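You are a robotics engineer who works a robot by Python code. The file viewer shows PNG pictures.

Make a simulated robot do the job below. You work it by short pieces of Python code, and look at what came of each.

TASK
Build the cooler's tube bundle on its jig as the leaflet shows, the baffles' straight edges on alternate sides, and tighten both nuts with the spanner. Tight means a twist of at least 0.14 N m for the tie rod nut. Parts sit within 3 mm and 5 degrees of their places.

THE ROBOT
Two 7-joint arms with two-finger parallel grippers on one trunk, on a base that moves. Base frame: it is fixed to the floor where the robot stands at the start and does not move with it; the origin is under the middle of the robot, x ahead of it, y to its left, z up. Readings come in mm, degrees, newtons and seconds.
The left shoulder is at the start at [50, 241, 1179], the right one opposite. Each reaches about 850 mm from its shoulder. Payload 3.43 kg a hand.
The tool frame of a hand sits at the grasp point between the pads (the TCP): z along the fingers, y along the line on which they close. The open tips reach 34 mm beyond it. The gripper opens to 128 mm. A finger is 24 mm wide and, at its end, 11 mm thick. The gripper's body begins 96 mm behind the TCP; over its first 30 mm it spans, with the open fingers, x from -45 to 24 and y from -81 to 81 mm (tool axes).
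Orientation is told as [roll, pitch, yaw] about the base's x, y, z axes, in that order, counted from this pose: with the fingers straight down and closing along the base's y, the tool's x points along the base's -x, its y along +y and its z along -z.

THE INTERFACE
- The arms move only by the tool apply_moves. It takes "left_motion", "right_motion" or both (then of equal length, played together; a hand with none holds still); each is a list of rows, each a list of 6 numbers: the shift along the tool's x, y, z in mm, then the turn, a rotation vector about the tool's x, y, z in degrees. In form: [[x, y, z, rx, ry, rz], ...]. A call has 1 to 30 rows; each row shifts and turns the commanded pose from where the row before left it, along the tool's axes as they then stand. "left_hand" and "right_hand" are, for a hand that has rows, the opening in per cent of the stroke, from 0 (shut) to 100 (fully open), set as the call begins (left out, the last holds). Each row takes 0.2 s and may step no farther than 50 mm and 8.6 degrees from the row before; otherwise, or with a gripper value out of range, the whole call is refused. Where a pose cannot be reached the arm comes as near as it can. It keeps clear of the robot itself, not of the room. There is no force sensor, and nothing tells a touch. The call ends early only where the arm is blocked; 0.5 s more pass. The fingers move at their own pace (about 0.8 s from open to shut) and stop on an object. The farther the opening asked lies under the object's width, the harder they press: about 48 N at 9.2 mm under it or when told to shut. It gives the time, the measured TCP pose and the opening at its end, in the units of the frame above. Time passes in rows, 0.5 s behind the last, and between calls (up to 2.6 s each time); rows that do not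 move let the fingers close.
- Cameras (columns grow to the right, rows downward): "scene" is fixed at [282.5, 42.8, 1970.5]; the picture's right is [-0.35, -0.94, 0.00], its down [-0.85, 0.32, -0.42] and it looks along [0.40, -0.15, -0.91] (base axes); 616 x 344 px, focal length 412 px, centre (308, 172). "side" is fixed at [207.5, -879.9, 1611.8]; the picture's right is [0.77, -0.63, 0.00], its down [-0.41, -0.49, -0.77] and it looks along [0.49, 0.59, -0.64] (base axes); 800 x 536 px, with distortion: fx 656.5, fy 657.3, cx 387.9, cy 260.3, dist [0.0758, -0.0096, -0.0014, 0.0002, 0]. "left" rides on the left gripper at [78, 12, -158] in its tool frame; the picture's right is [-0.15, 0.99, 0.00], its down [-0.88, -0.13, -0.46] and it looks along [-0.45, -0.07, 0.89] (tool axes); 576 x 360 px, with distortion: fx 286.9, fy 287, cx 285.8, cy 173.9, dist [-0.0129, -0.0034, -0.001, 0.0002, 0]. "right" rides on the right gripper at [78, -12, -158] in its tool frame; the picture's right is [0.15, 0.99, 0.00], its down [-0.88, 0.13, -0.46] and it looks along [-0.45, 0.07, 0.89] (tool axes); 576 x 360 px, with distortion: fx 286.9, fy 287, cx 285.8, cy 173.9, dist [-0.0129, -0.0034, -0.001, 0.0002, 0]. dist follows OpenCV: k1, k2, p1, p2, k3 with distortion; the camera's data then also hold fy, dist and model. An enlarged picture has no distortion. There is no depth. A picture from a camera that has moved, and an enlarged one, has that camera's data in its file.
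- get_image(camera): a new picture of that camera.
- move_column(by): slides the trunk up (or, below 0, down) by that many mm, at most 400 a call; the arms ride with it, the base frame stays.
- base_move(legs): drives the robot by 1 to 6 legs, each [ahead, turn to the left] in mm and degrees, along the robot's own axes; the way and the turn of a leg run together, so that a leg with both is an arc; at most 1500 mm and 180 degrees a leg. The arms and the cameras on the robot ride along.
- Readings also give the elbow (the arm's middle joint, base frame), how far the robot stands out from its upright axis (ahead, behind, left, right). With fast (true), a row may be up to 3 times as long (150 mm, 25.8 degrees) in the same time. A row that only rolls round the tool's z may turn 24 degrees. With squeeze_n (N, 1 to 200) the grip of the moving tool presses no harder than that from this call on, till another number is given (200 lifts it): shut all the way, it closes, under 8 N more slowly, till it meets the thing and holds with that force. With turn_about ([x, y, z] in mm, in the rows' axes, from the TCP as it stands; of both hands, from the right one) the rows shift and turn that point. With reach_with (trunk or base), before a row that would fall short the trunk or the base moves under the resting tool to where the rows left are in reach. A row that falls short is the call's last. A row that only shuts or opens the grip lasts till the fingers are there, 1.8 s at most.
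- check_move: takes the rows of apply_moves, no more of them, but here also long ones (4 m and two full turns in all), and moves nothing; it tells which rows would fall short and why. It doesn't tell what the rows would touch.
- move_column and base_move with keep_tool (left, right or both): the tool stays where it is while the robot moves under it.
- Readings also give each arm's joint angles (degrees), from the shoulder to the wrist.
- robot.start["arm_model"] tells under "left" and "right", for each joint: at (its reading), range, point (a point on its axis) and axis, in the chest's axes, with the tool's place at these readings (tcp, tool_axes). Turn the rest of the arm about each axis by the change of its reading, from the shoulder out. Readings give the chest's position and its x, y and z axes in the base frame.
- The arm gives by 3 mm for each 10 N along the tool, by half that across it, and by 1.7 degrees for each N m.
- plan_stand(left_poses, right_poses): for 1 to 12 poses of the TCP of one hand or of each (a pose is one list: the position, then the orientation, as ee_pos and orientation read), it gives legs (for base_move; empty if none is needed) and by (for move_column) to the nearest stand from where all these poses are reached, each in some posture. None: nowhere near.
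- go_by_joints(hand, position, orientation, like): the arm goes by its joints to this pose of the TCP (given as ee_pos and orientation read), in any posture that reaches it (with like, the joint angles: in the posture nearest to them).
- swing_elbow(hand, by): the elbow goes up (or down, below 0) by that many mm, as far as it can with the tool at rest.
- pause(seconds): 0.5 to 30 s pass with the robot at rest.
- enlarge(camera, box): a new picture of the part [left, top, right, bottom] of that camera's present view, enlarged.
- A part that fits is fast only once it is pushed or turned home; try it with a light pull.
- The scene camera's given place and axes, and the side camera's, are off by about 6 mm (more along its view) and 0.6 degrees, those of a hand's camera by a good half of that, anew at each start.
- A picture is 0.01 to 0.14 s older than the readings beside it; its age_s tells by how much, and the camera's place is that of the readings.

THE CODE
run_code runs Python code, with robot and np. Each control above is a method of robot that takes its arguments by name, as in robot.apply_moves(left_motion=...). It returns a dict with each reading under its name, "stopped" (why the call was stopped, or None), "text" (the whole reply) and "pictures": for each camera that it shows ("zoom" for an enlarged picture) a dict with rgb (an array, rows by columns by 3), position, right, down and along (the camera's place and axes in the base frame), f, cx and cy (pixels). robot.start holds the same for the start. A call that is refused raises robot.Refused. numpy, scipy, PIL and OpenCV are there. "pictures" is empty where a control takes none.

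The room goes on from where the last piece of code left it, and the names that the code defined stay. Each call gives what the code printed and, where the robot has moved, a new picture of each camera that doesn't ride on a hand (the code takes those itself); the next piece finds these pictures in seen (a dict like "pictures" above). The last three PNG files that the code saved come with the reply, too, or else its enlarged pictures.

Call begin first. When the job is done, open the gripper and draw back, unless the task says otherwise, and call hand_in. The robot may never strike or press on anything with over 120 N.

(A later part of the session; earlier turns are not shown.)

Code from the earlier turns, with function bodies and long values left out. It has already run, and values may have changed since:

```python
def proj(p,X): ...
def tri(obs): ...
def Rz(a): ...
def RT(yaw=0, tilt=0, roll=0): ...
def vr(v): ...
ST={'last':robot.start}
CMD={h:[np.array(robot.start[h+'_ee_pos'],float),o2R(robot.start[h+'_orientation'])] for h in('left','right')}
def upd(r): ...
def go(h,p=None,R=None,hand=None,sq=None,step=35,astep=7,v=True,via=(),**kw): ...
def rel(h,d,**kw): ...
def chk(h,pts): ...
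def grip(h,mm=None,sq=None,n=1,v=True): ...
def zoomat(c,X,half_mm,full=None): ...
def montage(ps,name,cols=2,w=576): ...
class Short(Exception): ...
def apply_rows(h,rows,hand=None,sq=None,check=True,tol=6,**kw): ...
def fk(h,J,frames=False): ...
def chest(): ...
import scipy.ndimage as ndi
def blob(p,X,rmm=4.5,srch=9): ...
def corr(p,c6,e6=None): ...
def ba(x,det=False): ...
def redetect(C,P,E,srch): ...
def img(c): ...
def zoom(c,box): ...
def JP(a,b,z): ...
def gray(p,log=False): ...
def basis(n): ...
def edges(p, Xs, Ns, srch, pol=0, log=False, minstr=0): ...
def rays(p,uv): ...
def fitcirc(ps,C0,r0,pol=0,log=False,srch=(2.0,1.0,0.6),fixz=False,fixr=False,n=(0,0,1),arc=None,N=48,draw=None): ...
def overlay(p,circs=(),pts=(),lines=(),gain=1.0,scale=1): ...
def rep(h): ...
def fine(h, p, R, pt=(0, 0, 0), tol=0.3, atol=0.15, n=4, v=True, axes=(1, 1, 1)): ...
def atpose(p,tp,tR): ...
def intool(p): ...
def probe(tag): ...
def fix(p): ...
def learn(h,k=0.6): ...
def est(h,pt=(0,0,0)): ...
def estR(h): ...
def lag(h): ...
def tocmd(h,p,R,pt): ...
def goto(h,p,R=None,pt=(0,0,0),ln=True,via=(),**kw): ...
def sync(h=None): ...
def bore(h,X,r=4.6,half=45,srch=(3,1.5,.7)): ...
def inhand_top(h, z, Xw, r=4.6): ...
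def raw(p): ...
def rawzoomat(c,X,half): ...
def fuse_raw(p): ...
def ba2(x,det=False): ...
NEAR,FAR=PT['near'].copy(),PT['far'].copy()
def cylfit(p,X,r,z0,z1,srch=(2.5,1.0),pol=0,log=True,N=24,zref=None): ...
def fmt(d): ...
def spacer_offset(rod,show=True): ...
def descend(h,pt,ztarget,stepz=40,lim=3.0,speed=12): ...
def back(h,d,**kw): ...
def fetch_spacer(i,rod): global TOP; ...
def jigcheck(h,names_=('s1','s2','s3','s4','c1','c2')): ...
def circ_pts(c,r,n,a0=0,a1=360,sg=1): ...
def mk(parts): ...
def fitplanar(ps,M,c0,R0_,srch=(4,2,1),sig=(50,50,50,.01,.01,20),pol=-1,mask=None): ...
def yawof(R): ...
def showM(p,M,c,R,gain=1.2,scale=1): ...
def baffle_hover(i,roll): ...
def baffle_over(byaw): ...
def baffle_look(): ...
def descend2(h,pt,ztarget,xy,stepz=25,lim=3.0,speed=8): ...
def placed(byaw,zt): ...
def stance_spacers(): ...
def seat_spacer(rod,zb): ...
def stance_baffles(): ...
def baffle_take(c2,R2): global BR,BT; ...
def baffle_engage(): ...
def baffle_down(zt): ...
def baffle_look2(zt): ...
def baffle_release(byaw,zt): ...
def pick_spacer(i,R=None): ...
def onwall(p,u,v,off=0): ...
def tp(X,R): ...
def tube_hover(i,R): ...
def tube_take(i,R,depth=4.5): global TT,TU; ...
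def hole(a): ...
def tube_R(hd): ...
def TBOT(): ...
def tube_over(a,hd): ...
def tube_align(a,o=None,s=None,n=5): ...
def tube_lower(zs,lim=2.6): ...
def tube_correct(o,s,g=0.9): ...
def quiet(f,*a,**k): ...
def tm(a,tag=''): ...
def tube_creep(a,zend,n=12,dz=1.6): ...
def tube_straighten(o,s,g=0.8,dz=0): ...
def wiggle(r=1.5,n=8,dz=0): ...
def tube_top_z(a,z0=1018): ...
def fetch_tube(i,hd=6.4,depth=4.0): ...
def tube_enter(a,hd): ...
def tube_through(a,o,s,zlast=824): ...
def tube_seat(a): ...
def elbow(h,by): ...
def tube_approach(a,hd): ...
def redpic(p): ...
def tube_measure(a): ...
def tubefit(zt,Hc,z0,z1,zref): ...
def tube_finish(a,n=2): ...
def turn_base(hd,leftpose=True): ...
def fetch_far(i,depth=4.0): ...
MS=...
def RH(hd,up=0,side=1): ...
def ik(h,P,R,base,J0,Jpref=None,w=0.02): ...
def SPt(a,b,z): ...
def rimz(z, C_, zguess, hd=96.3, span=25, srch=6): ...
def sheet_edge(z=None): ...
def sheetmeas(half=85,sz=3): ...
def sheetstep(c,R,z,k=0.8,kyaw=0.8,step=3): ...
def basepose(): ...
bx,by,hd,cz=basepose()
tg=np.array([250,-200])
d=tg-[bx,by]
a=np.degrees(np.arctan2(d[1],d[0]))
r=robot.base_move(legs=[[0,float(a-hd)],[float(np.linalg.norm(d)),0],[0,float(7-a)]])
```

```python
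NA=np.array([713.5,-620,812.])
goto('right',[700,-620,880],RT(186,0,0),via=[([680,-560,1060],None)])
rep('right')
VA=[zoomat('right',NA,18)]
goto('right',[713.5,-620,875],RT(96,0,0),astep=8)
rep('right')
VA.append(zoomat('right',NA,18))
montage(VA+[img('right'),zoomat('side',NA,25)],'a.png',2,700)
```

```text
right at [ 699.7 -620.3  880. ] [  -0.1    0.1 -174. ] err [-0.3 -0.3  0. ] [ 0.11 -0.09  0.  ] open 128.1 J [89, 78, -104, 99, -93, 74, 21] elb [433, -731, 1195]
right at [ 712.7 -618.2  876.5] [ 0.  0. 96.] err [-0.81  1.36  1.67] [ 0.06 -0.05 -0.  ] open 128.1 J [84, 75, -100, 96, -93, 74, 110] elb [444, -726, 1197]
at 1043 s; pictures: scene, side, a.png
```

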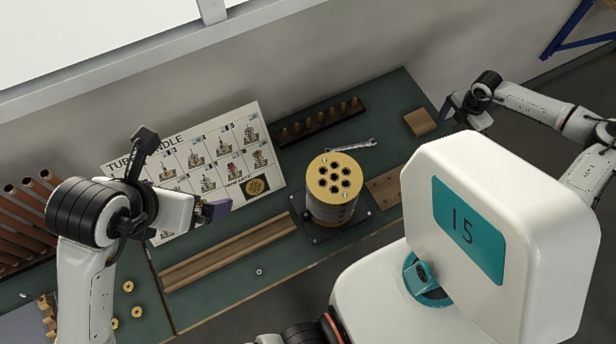

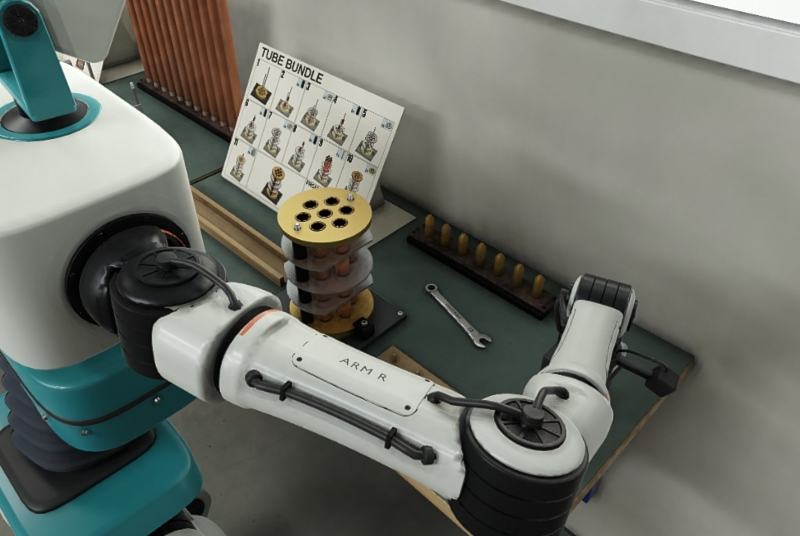

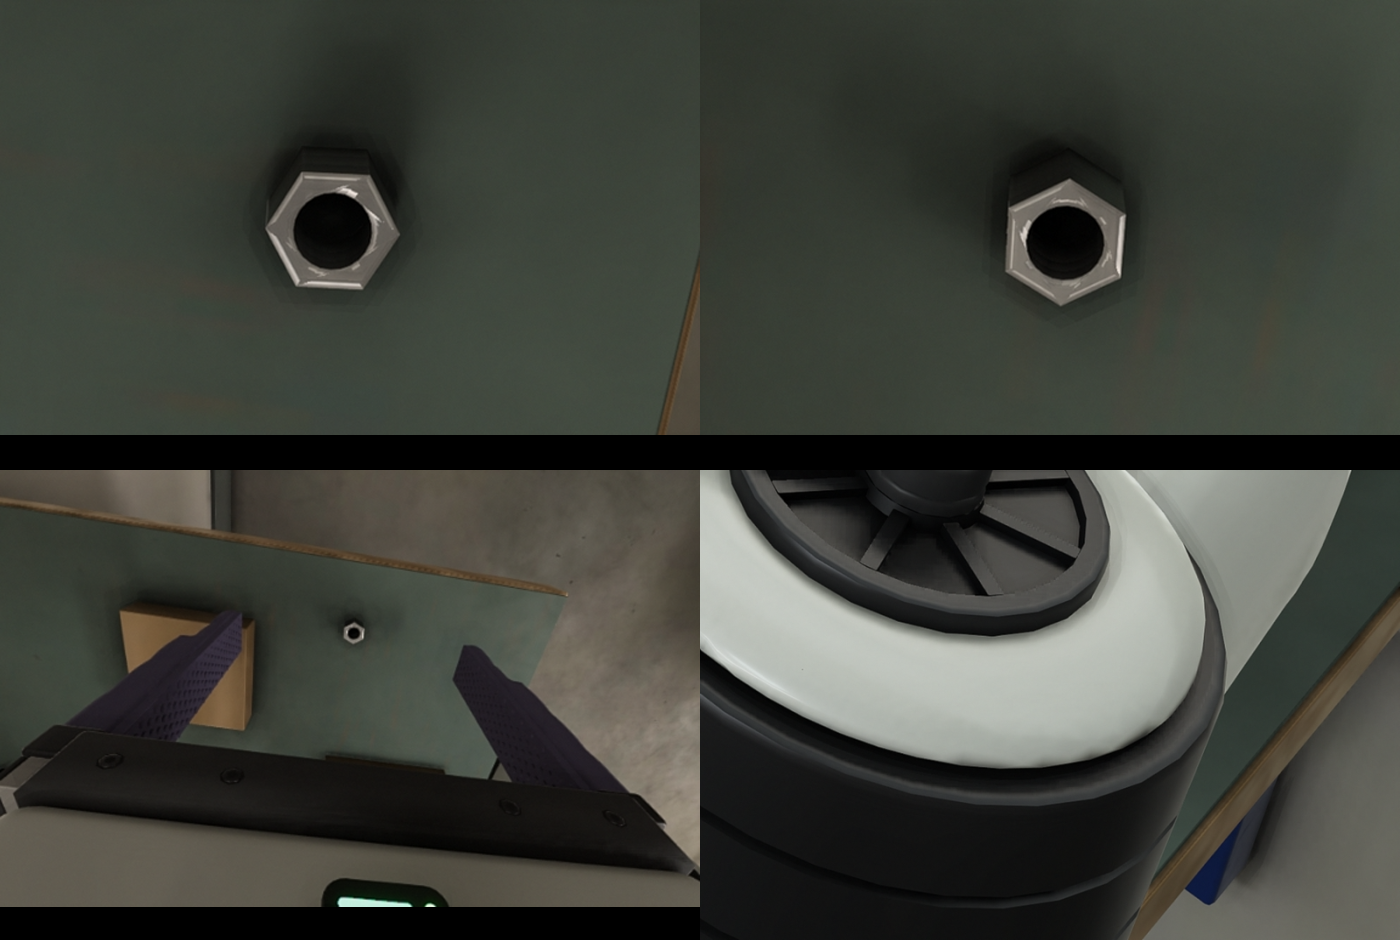

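```python
def hexmodel(af=13.,rh=4.35,n=7,nh=24):
    P=[];N=[]
    for k in range(6):
        a=np.radians(60*k); nn=np.array([np.cos(a),np.sin(a),0]); t=np.array([-nn[1],nn[0],0])
        for s in np.linspace(-.38,.38,n)*af/np.sqrt(3): P.append(nn*af/2+t*s); N.append(nn)
    for a in np.linspace(0,2*np.pi,nh,endpoint=False):
        nn=np.array([np.cos(a),np.sin(a),0]); P.append(nn*rh); N.append(-nn)
    return np.array(P),np.array(N)
S=576/700
C=tri([(VA[0],333*S,231*S),(VA[1],365.5*S,243*S)]); print(C)
C=C[0] if isinstance(C,tuple) else C
o=fitcirc(VA,C,4.3,pol=1,srch=(1,.6,.4)); print(o)
for af in (12.6,13,13.4):
  for y0 in (0,):
    MN=hexmodel(af,o[1])
    c,R,q=fitplanar(VA,MN,o[0],Rz(y0),srch=(1,.7,.5)); print(af,c,yawof(R),q)
MN=hexmodel(13,o[1]); c,R,q=fitplanar(VA,MN,o[0],Rz(0),srch=(1,.7,.5))
def hexlines(c,yaw,h,af=13):
    V=[np.array(c)+Rz(yaw+30+60*k)@[af/np.sqrt(3),0,0] for k in range(6)]
    return V,[v-[0,0,h] for v in V]
V,W=hexlines(c,yawof(R),12)
montage([overlay(p,pts=V+W,gain=2.5) for p in VA],'a.png',1,1000)
```

```text
(array([ 711.48, -618.33,  812.82]), [0.63, 0.63])
(array([ 711.03, -618.1 ,  812.93]), np.float64(4.362811255144182), 0.01418497953887421)
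12.6 [ 711.04 -618.16  813.16] 6.857329623001049 (0.21, 86)
13 [ 711.04 -618.11  812.93] 11.328795178923274 (0.03, 90)
13.4 [ 711.   -618.    812.56] 9.363931752478617 (0.23, 88)
at 1043 s; pictures: a.png
```

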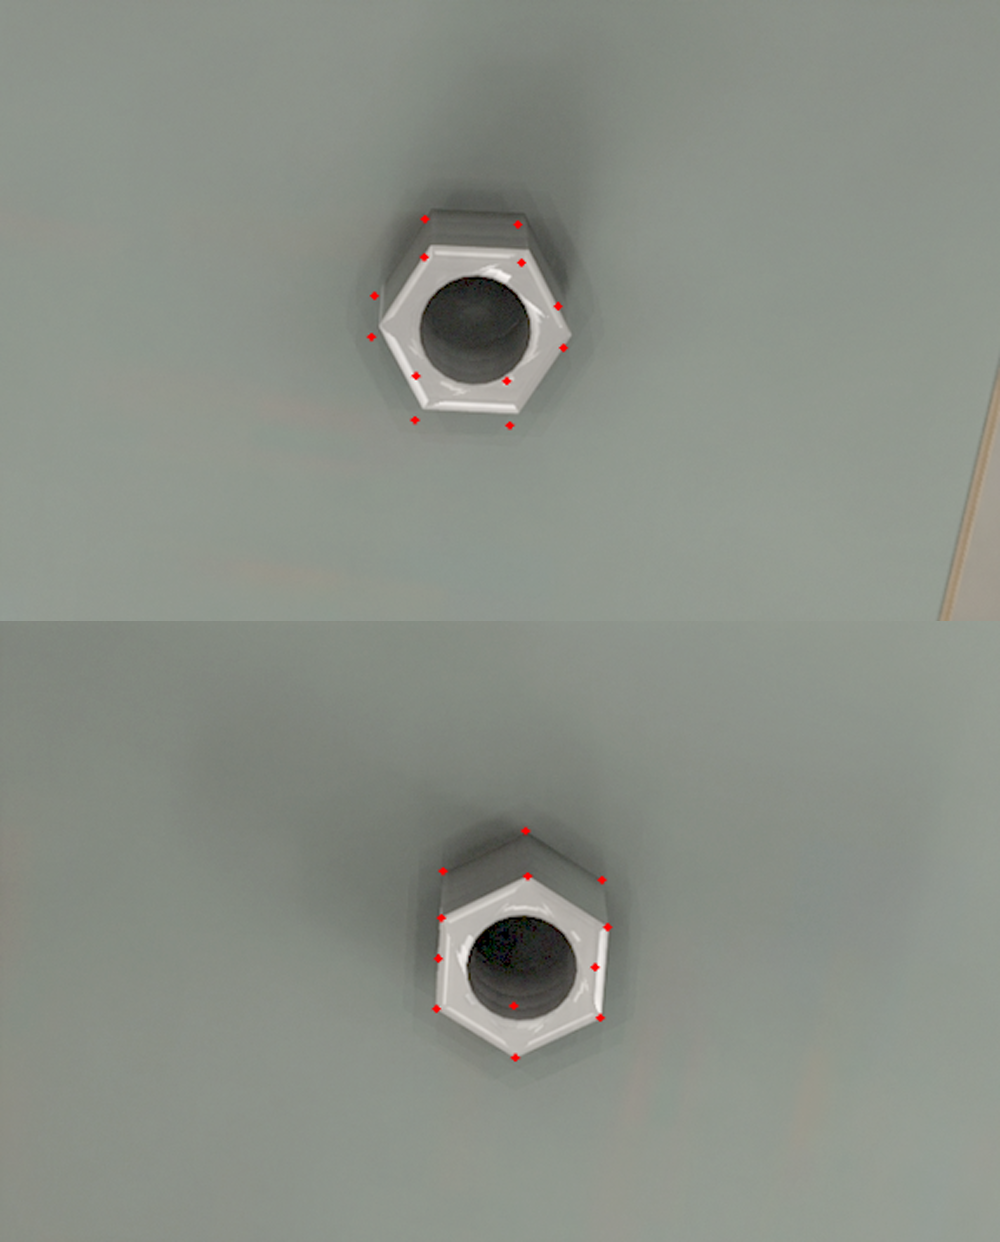

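```python
MN=hexmodel(13,4.36)
def nutfit(p,c0,yaw0=None,sz=1.5,tilt=.01,rough=4):
    # rough centre by template: dark hole in a bright ring
    c0=np.array(c0,float); g=ndi.gaussian_filter(p['rgb'].astype(float).mean(2),1)
    th=np.linspace(0,2*np.pi,24,endpoint=False); U=np.c_[np.cos(th),np.sin(th),0*th]
    def samp(X):
        q=proj(p,X); return ndi.map_coordinates(g,[q[:,1],q[:,0]],order=1,mode='nearest')
    best=(-1e9,None)
    for dx in np.arange(-rough,rough+.01,.4):
        for dy in np.arange(-rough,rough+.01,.4):
            c=c0+[dx,dy,0]; s=np.mean(np.minimum(samp(c+U*5.2),120)-np.minimum(samp(c+U*3.7),120))
            if s>best[0]: best=(s,c)
    c=best[1]
    if yaw0 is None:
        sc=[]
        for y in range(0,60,2):
            Q=Rz(y); X=c+MN[0][:42]@Q.T; Nn=MN[1][:42]@Q.T
            sc.append(np.mean(np.abs(samp(X-Nn*.35)-samp(X+Nn*.35))))
        yaw0=2*int(np.argmax(sc))
    c,R,q=fitplanar([p],MN,c,Rz(yaw0),srch=(.8,.6,.4),sig=(50,50,sz,tilt,tilt,20))
    return c,R,q
def intool(p,c,R=None):
    t=p['tR'].T@(c-p['tp'])
    if R is None: return t
    a=p['tR'].T@R[:,0]; ang=(np.degrees(np.arctan2(a[1],a[0]))-90+30)%60-30   # flat normal from tool y, about tool z
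    return t,ang
for p in VA:
    c,R,q=nutfit(p,[711,-618,812],sz=5); print(c,yawof(R),q,intool(p,c,R))
goto('right',[711,-618,860],RT(161.3,0,0),astep=8,hand=30)
goto('right',[711,-618,850],RT(161.3,0,0),step=5)
p=zoomat('right',[711,-618,812],18); c,R,q=nutfit(p,[711,-618,812],sz=5); print(c,yawof(R),q,intool(p,c,R))
montage([showM(p,MN,c,R,gain=2),img('right')],'a.png',2,700)
```

```text
[ 711.93 -618.49  812.31] 11.820871551033541 (0.03, 66) (array([12.01, -0.87, 67.99]), np.float64(24.172018466585413))
[ 711.05 -618.14  813.04] 11.353530803360139 (0.03, 66) (array([-1.07,  1.53, 63.22]), np.float64(-5.404224612932467))
[ 711.46 -617.63  812.33] 11.908785084864242 (0.03, 66) (array([ 0.62, -2.08, 37.31]), np.float64(-0.6045302476445613))
at 1047 s; pictures: scene, side, a.png
```

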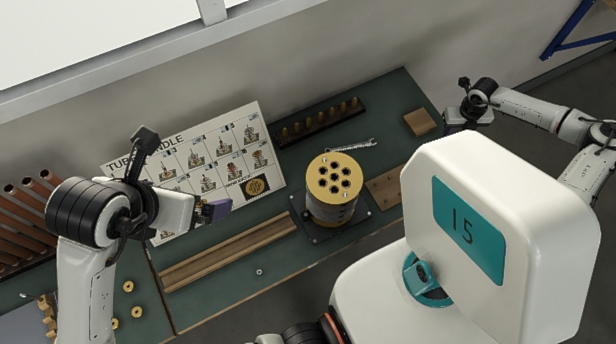

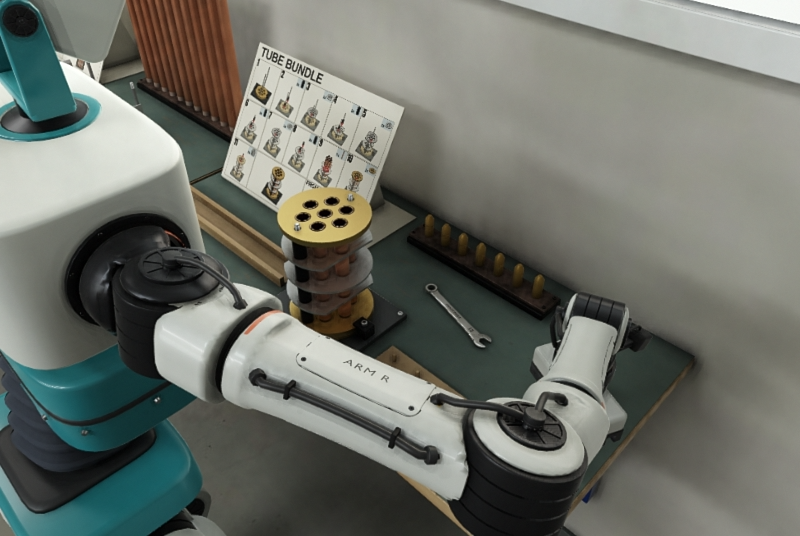

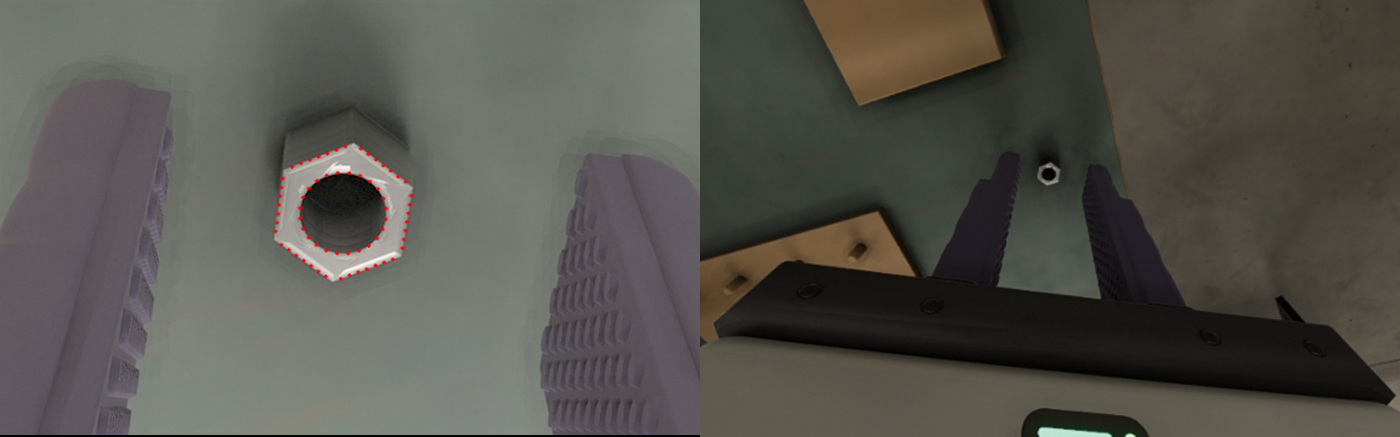

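```python
def nutlook(h,cw=None,tz=None,sz=5,tilt=.01,rough=3,half=18):
    f=img(h)
    if cw is None: cw=f['tp']+f['tR']@np.array(tz,float)
    p=zoomat(h,cw,half,full=f); c,R,q=nutfit(p,cw,sz=sz,tilt=tilt,rough=rough); t,a=intool(p,c,R)
    print('nut',c.round(2),'yaw',round(yawof(R)%60,1),q,'tool',t.round(2),round(a,1))
    return p,c,R,t,a
def tmove(h,d,roll=0,step=4):
    cp,cR=CMD[h]; go(h,cp+cR@np.array(d,float),cR@Rz(roll),step=step,v=False)
t,a=intool(p,c,R)
tmove('right',[t[0]*.8,t[1]*.8,6],a*.8)
p,c,R,t,a=nutlook('right',[711.4,-617.8,812.3])
tmove('right',[t[0]*.7,t[1]*.7,t[2]-26],a*.7,step=2)
p,c,R,t,a=nutlook('right',[711.4,-617.8,812.3])
montage([showM(p,MN,c,R,gain=2),img('right')],'a.png',2,700)
```

```text
nut [ 711.83 -618.18  811.94] yaw 12.0 (0.03, 66) tool [ 1.4   0.56 31.15] -0.7
nut [ 711.56 -618.5   812.31] yaw 11.8 (0.02, 66) tool [-0.19  1.18 26.12] 0.1
at 1049 s; pictures: scene, side, a.png
```

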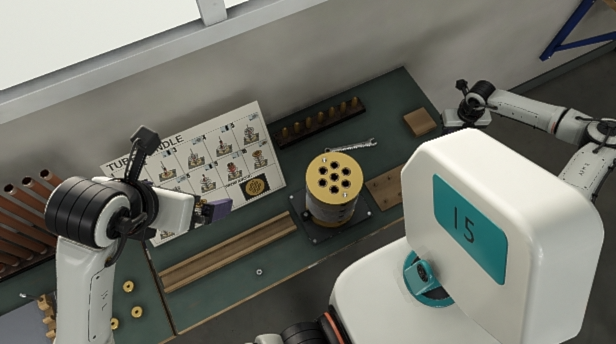

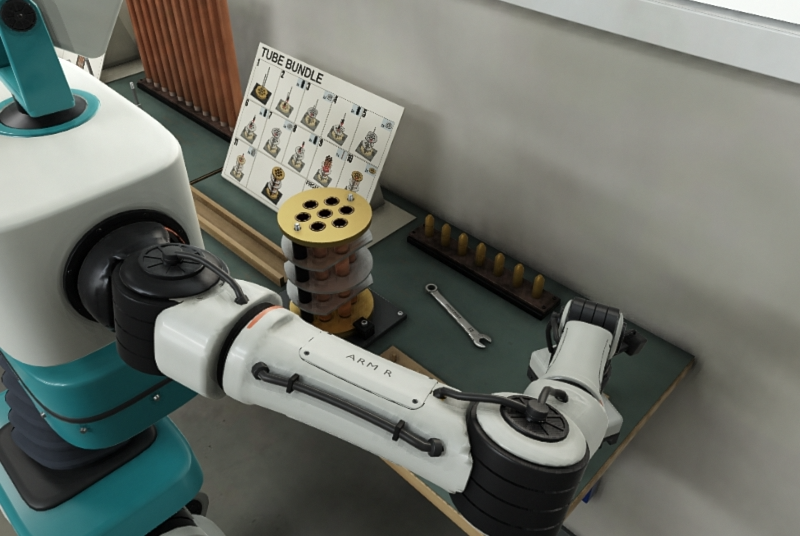

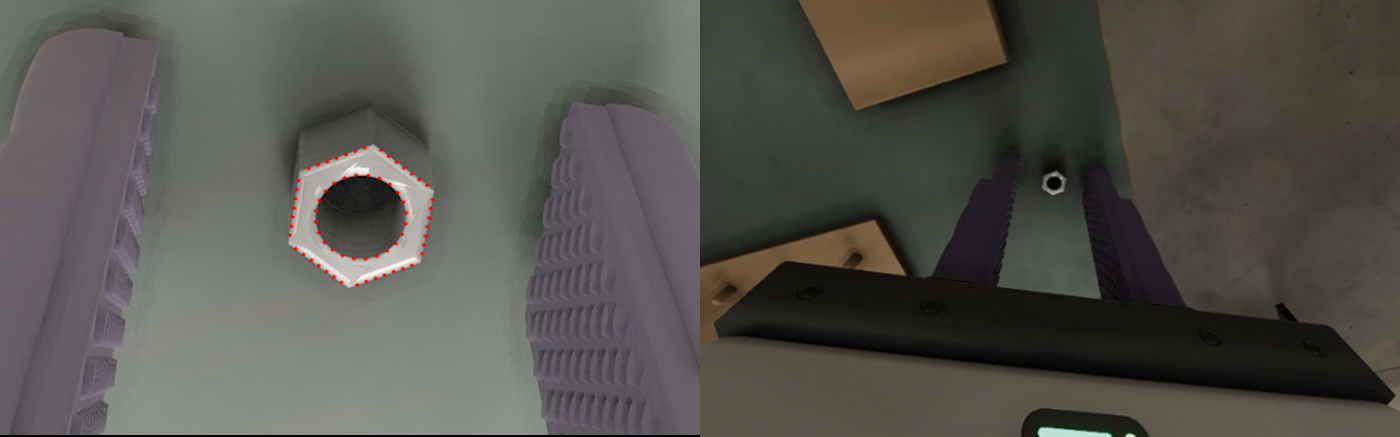

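```python
grip('right',18,n=1)
grip('right',0,sq=16,n=1)
p,c,R,t,a=nutlook('right',tz=[0,0,26],tilt=5)
rel('right',[0,0,25],step=5,v=False)
p,c,R,t,a=nutlook('right',tz=[0,0,26],tilt=5); print(np.degrees(p['tR'].T@R[:,2]),ST['right_opening'])
montage([showM(p,MN,c,R,gain=2),img('right')],'a.png',2,700)
```

```text
right opening 17.9
right opening 12.4
nut [ 712.14 -617.42  812.02] yaw 53.3 (0.06, 37) tool [-0.31 -0.14 26.37] 18.5
nut [ 712.85 -617.62  836.08] yaw 53.4 (0.15, 29) tool [-0.23 -0.08 26.23] 18.5
[  0.54   0.72 -57.29] 12.4
at 1053 s; pictures: scene, side, a.png
```

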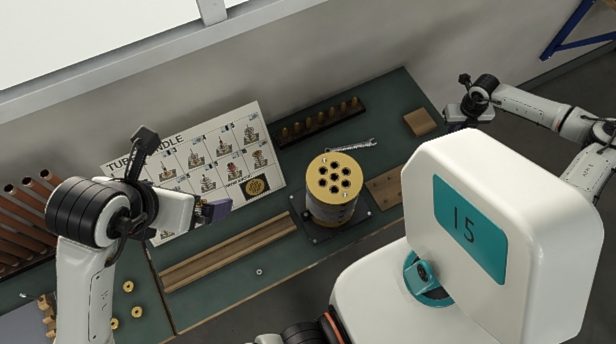

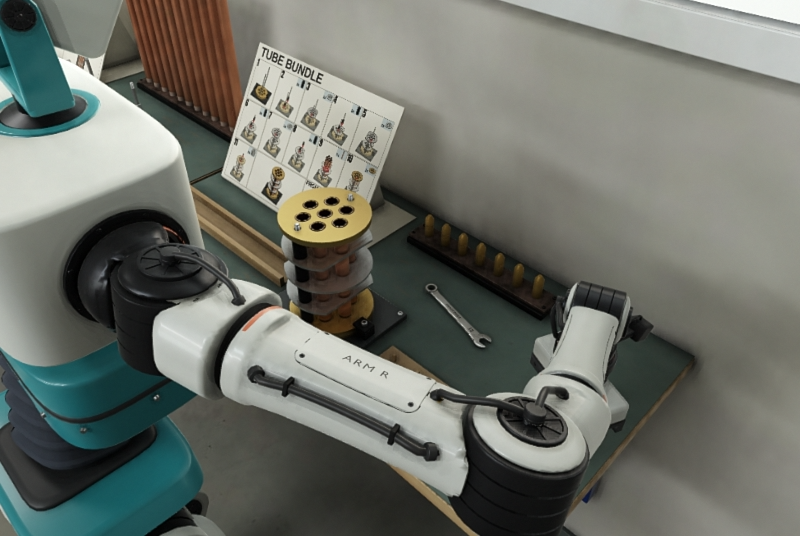

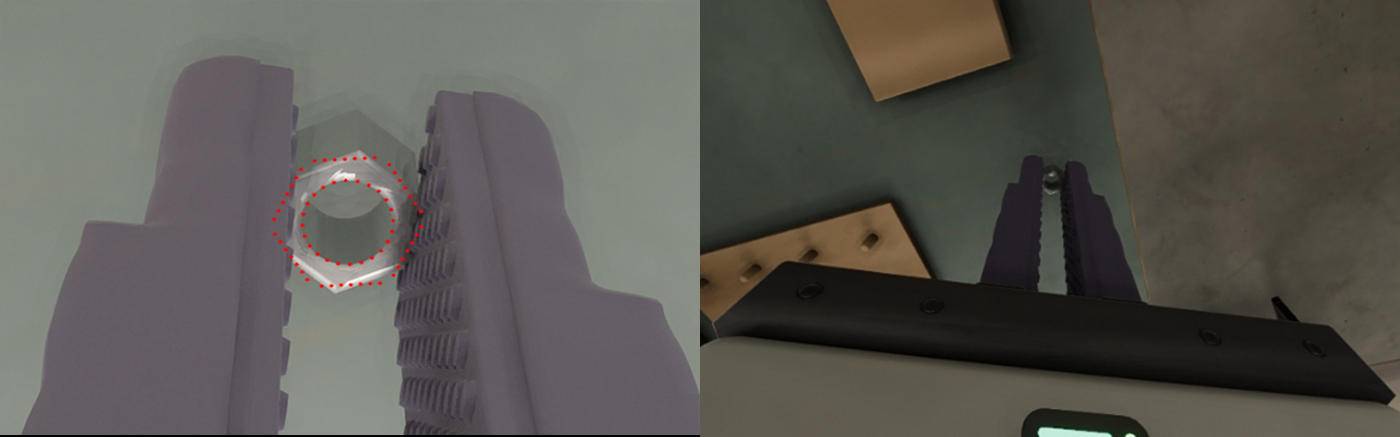

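```python
NT=np.array([-0.25,-0.1,26.2]); NH=12.
goto('right',[690,-400,1110],RT(186,0,0),via=[([705,-600,1000],None)])
rep('right')
for P,Rr in [([620,-20,975],RT(-75,90,180)),([620,-20,1000],RT(-70,84,180)),([620,-20,1040],RT(-65,75,180))]:
    chk('left',[([590,60,1150],RT(-60,60,180)),(P,Rr)])
    J,e,m,el=ik('left',P,Rr,basepose(),np.array([90,50,-80,110,-50,60,0.])); print(J.round(0),e,m,el)
```

```text
right at [ 691.3 -400.3 1108.3] [   0.1    0.1 -174.3] err [ 1.05 -0.82 -2.04] [-0.    0.12 -0.23] open 12.4 J [105, 50, -82, 107, -75, 106, 58] elb [544, -652, 1259]
every row is in reach
[  17.   70.  -49.  107.   -9.   49. -119.] 0.006286301050451343 37.05443812454523 [ 309.9   327.57 1093.65]
every row is in reach
[  10.   76.  -38.  117.  -13.   38. -110.] 0.010559712314622115 26.61694989911227 [ 290.65  337.85 1122.18]
every row is in reach
[  1.  85. -21. 129. -25.  27. -88.] 0.0016924695224017378 15.09531404876077 [ 279.25  347.05 1171.16]
at 1057 s; pictures: scene, side
```

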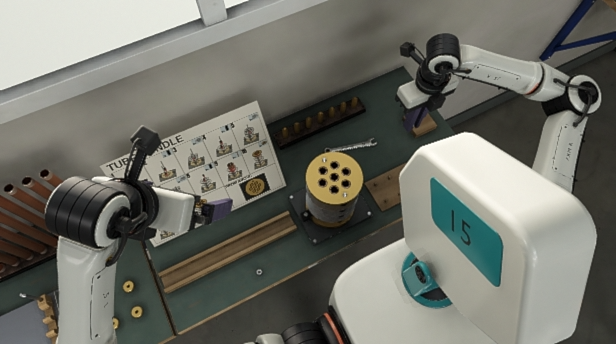

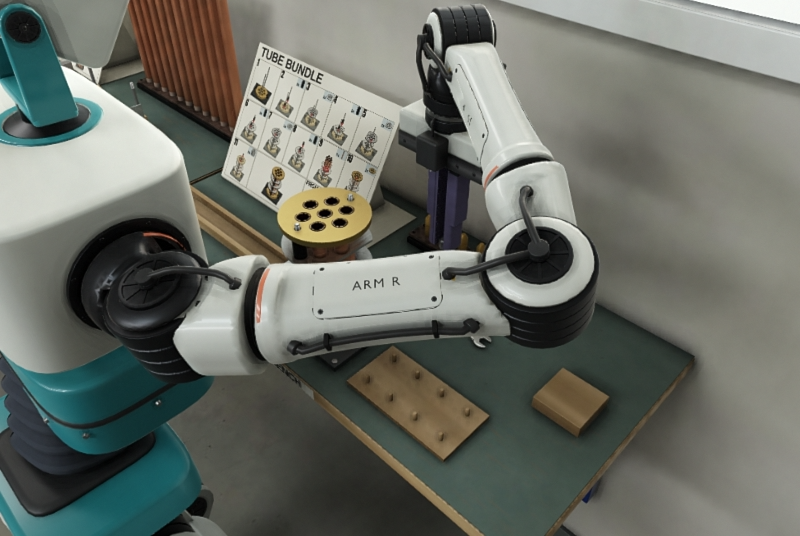

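```python
goto('left',[620,-20,975],RT(-75,90,180),via=[([590,60,1150],RT(-60,60,180))],step=25)
rep('left')
goto('right',[FAR[0],FAR[1],1045],RT(186,0,0),pt=NT+[0,0,NH],via=[([FAR[0],FAR[1]-20,1070],None)],step=25)
rep('right')
zl=zoomat('left',[FAR[0],FAR[1],1035],25); zr=zoomat('right',[FAR[0],FAR[1],1035],25)
montage([overlay(zl,pts=[[FAR[0],FAR[1],1025.25],est('right',NT+[0,0,NH])],gain=1.3),overlay(zr,pts=[[FAR[0],FAR[1],1025.25]],gain=1.3),img('left'),img('right')],'a.png',2,700)
```

```text
left at [620.1 -19.5 976.1] [ 130.8   89.7 -124.1] err [0.1 0.5 1.1] [-0.25  0.17  0.1 ] open 128.0 J [80, 72, -124, 107, 22, 52, -145] elb [373, 337, 1174]
right at [ 705.  -172.4 1085.1] [   0.1    0.  -174.3] err [ 0.04 -1.34  0.5 ] [-0.05  0.15 -0.38] open 12.4 J [103, 11, -86, 84, -78, 98, 72] elb [626, -457, 1276]
at 1066 s; pictures: scene, side, a.png
```

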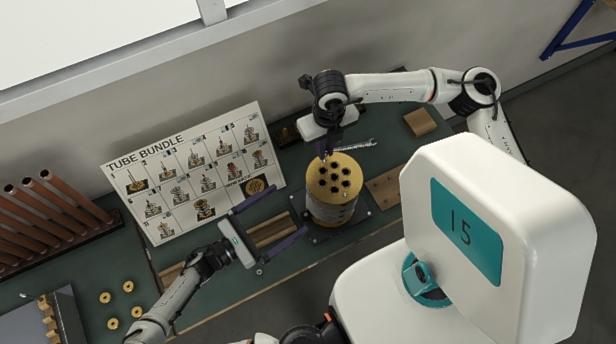

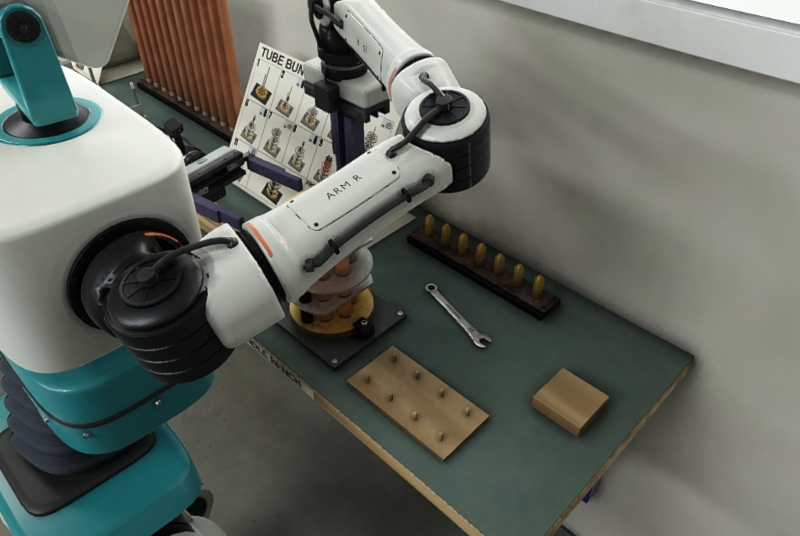

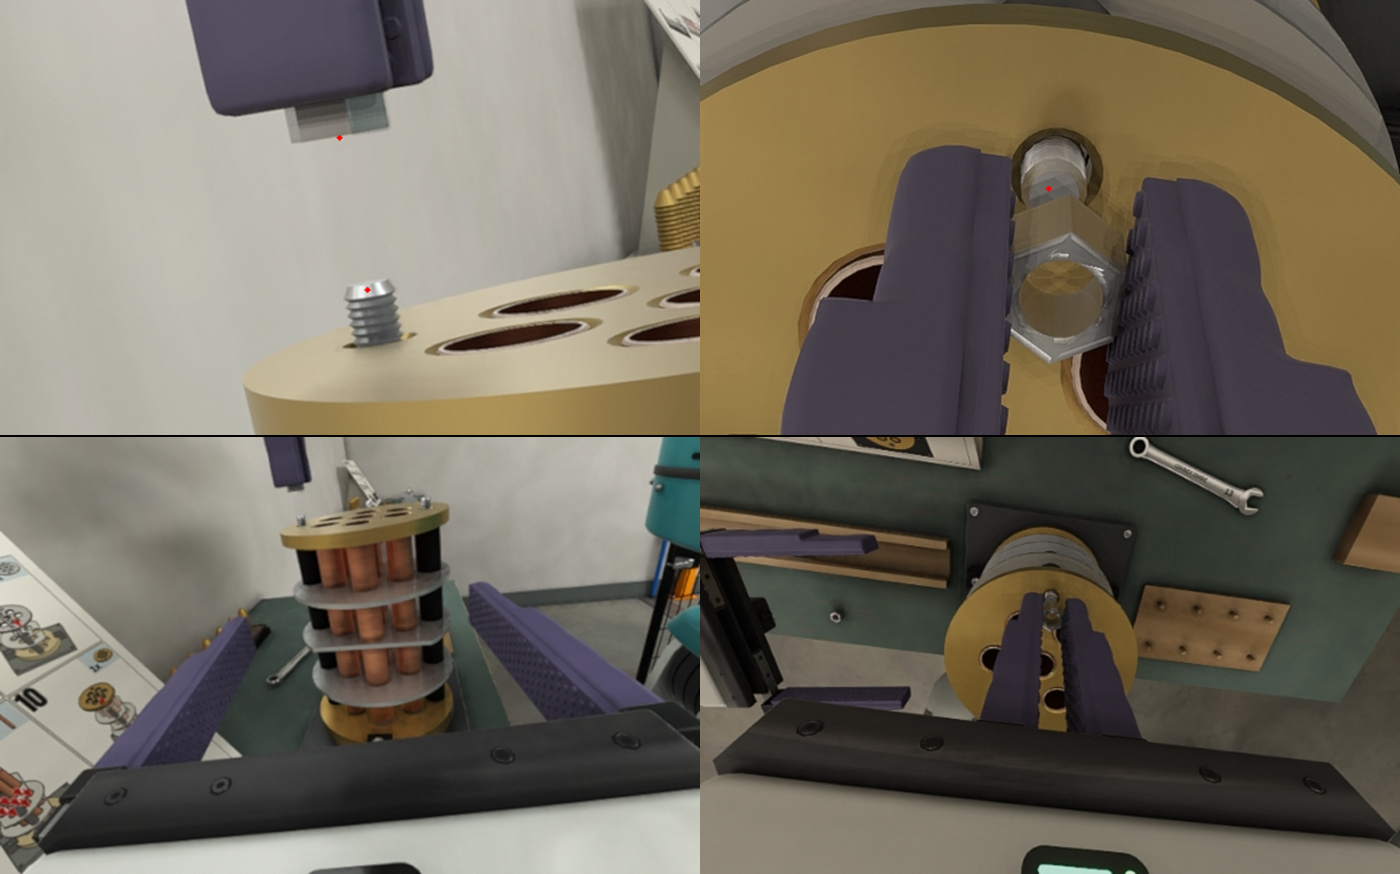

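```python
def roll(h,deg,dz=0,astep=20,hand=None,sq=None,check=True):
    n=max(1,int(np.ceil(abs(deg)/astep)))
    rows=[[0,0,float(dz/n),0,0,float(deg/n)]]*n
    return apply_rows(h,rows,hand=hand,sq=sq,check=check)
SC0=np.array([651.35,-178.3,1016.7])
def sheetfrom(h,half=80,verbose=True):
    f=img(h); p=zoomat(h,SC0,half,full=f)
    c,R,q=fitplanar([p],MS,SC0,Rz(6.43),srch=(3,1.5,.8),sig=(50,50,5,.3,.3,20))
    out={}
    for nm,s in (('F',1),('N',-1)):
        X=c+R@[s*54.15,0,8.7]; out[nm]=intool(p,X)
    if verbose: print('sheet',c.round(2),round(yawof(R),2),q,'F',out['F'].round(2),'N',out['N'].round(2))
    return p,c,R,out
p0_,c,R,o=sheetfrom('right')
zs=[]
for k in range(4):
    roll('right',-59.25); 
    p,c,R,o=sheetfrom('right'); print(ST['right_joint angles'])
    zs.append(overlay(zoomat('left',[FAR[0],FAR[1],1035],20),lines=[[[FAR[0],FAR[1],1020],[FAR[0],FAR[1],1055]]]))
montage(zs+[showM(p0_,MS,c,R),showM(p,MS,c,R)],'a.png',2,700)
```

```text
sheet [ 650.81 -178.87 1017.31] 6.3 (0.14, 90) F [-0.55 -0.43 59.01] N [-108.85    0.75   59.16]
sheet [ 650.46 -180.38 1015.25] 7.35 (0.38, 126) F [-1.36 -1.02 59.33] N [-58.72 -92.89  59.1 ]
[100.7, 10.9, -82.6, 83.6, -80.6, 100.4, 13.5]
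sheet [ 650.31 -178.   1016.8 ] 6.8 (0.21, 160) F [-0.41 -2.58 58.79] N [ 49.98 -98.44  58.86]
[98.8, 10.1, -80.0, 82.7, -82.6, 102.6, -45.7]
sheet [ 650.51 -179.38 1017.6 ] 6.77 (0.18, 153) F [ 0.68 -2.44 58.15] N [108.86  -7.62  58.1 ]
[99.1, 10.6, -80.8, 83.4, -82.1, 101.6, -105.1]
sheet [ 650.94 -178.68 1017.96] 6.7 (0.17, 168) F [ 1.5  -0.36 57.82] N [61.55 89.76 57.84]
[97.6, 10.2, -78.7, 83.4, -84.0, 103.4, -163.8]
at 1070 s; pictures: scene, side, a.png
```

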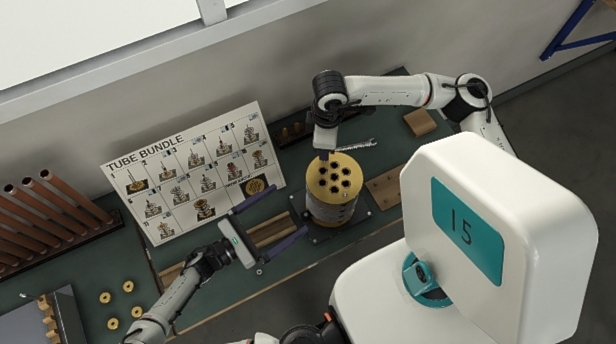

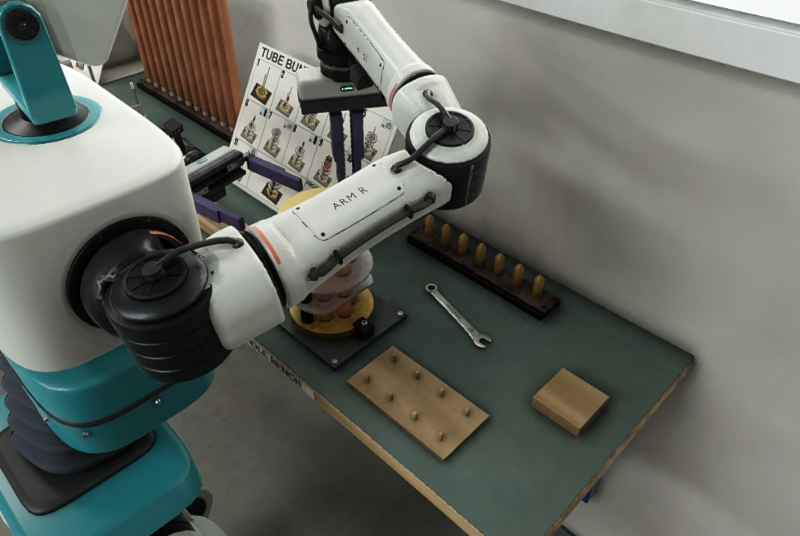

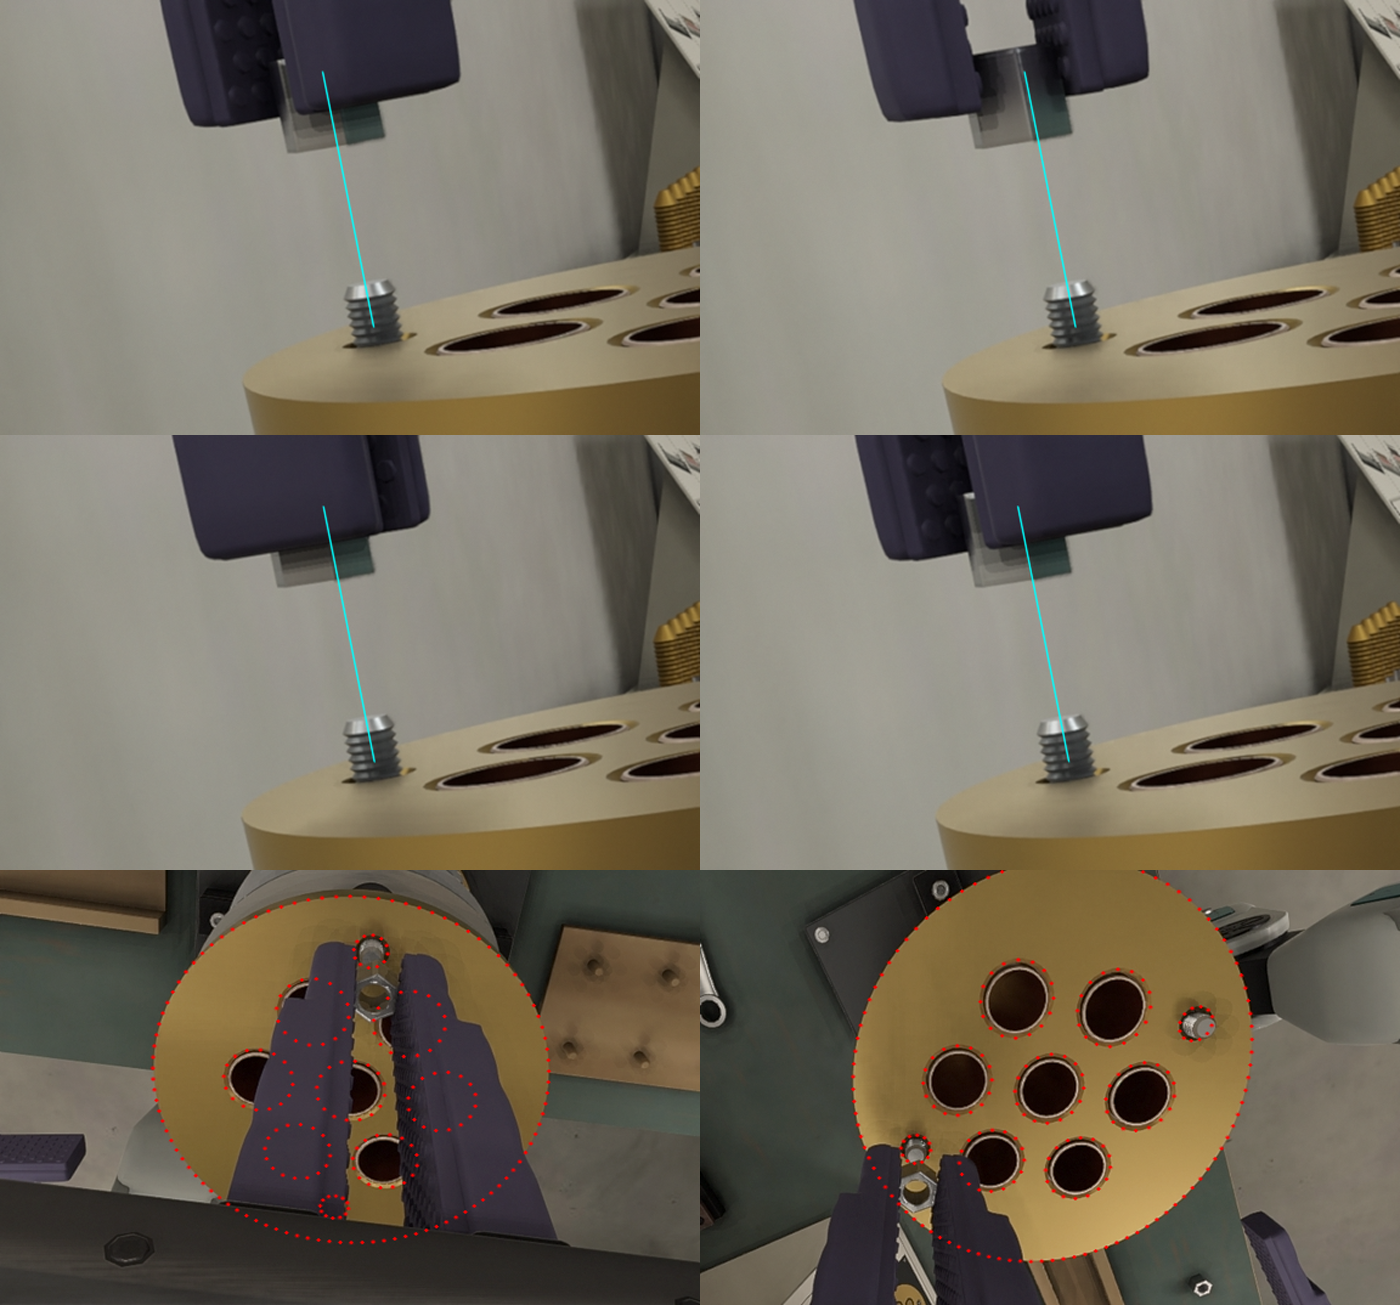

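```python
def sideview(P,z=1028,half=16,h='left'):
    return zoomat(h,[P[0],P[1],z],half)
d=o['F']-(NT+[0,0,NH])
tmove('right',[d[0]*.8,d[1]*.8,d[2]-7],step=3)
p,c,R,o=sheetfrom('right'); d=o['F']-(NT+[0,0,NH]); print(d)
tmove('right',[d[0]*.7,d[1]*.7,d[2]-3],step=2)
p,c,R,o=sheetfrom('right'); d=o['F']-(NT+[0,0,NH]); print(d)
zl=sideview(FAR); zr=zoomat('right',[FAR[0],FAR[1],1030],18)
montage([overlay(zl,lines=[[[FAR[0],FAR[1],1020],[FAR[0],FAR[1],1055]]]),zr],'a.png',1,1000)
```

```text
sheet [ 650.73 -178.89 1017.33] 6.54 (0.15, 161) F [ 0.66 -0.13 45.24] N [60.82 89.93 45.13]
[ 0.91 -0.03  7.04]
sheet [ 650.69 -179.06 1017.84] 6.62 (0.16, 154) F [-0.4   0.77 42.14] N [59.84 90.76 41.95]
[-0.15  0.87  3.94]
at 1073 s; pictures: scene, side, a.png
```

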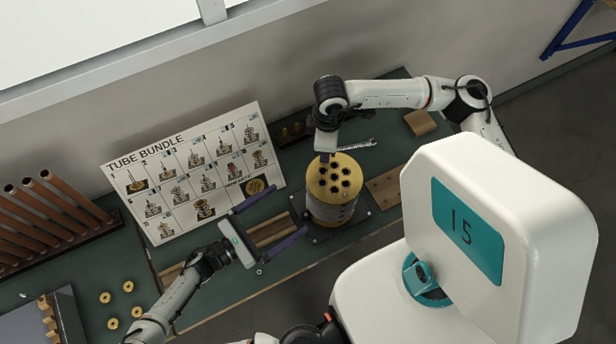

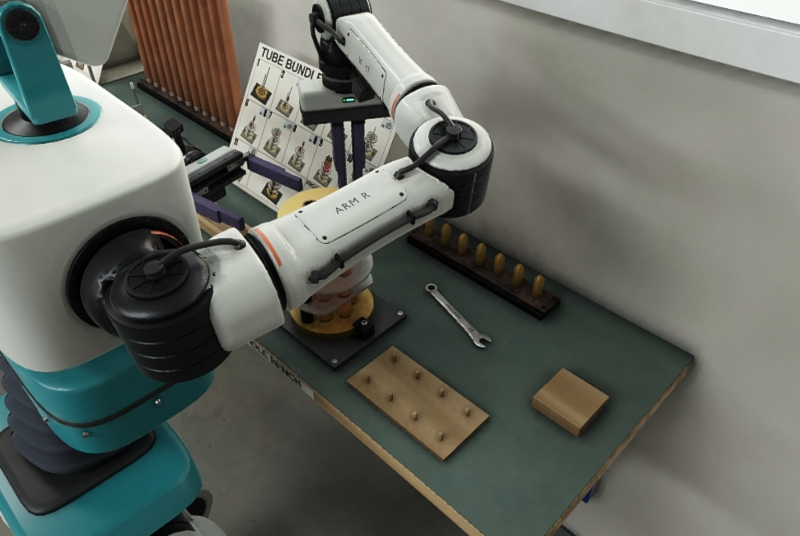

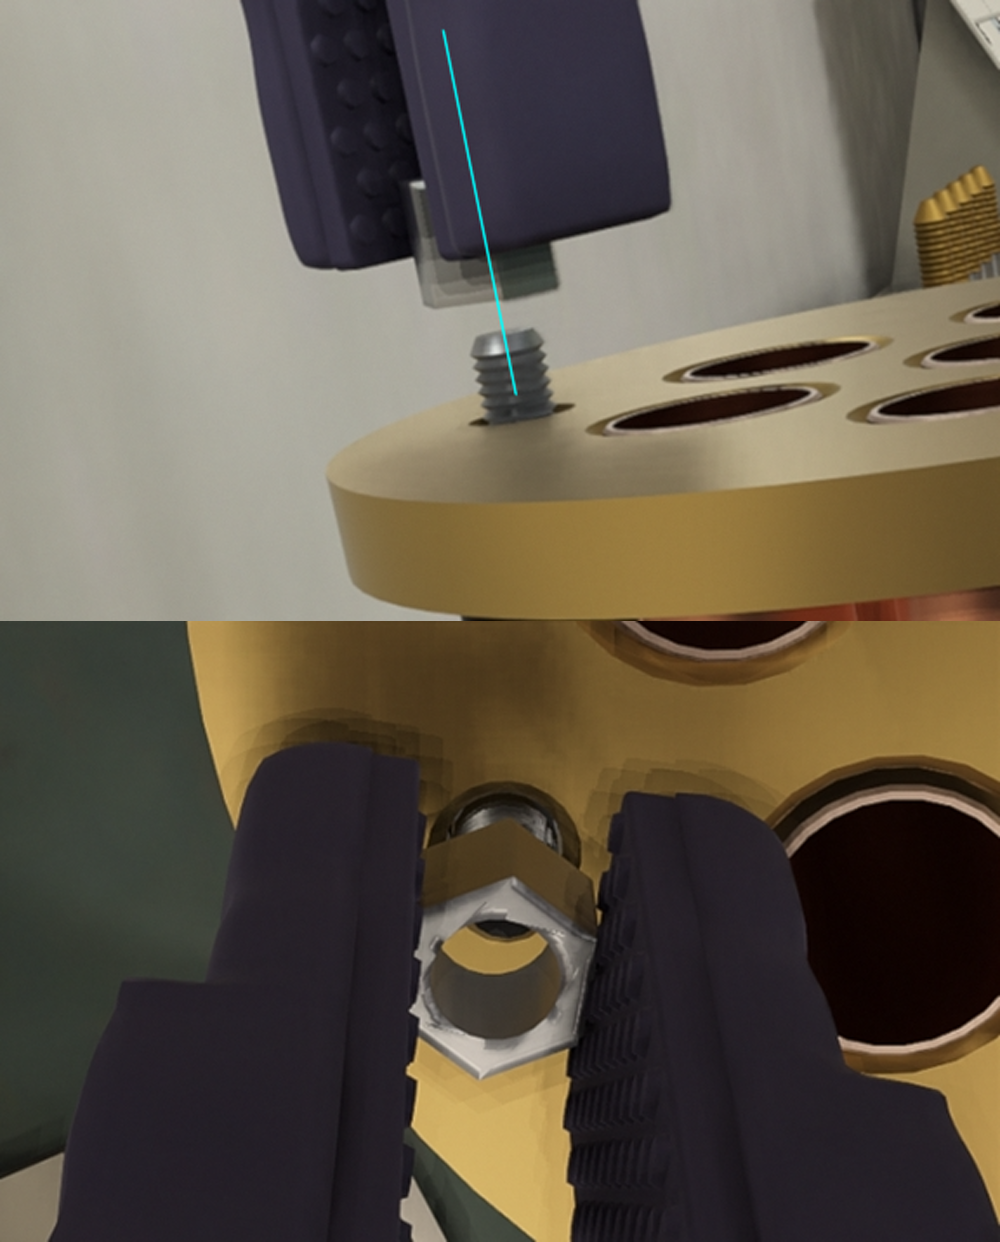

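```python
tmove('right',[d[0]*.5,d[1]*.6,2.5],step=1.5)
p,c,R,o=sheetfrom('right'); d=o['F']-(NT+[0,0,NH]); print(d); L0=lag('right'); print(L0)
z1=sideview(FAR)
if np.linalg.norm(d[:2])<0.9:
    tmove('right',[d[0]*.5,d[1]*.5,d[2]+2.5],step=1)
    p,c,R,o=sheetfrom('right'); d=o['F']-(NT+[0,0,NH]); print(d); print(lag('right'))
z2=sideview(FAR); zr=zoomat('right',[FAR[0],FAR[1],1030],18)
montage([z1,z2,zr],'a.png',2,700)
```

```text
sheet [ 650.85 -178.77 1018.37] 6.64 (0.18, 157) F [-0.48 -0.31 39.29] N [59.76 89.7  39.3 ]
[-0.23 -0.21  1.09]
(array([-0.02,  1.68,  1.2 ]), array([-0.06, -0.01,  0.05]))
sheet [ 650.99 -179.59 1017.64] 6.5 (0.17, 158) F [-0.51 -0.2  35.06] N [59.62 89.88 34.98]
[-0.26 -0.1  -3.14]
(array([-0.  ,  0.58, -0.13]), array([-0.05, -0.1 , -0.03]))
at 1075 s; pictures: scene, side, a.png
```

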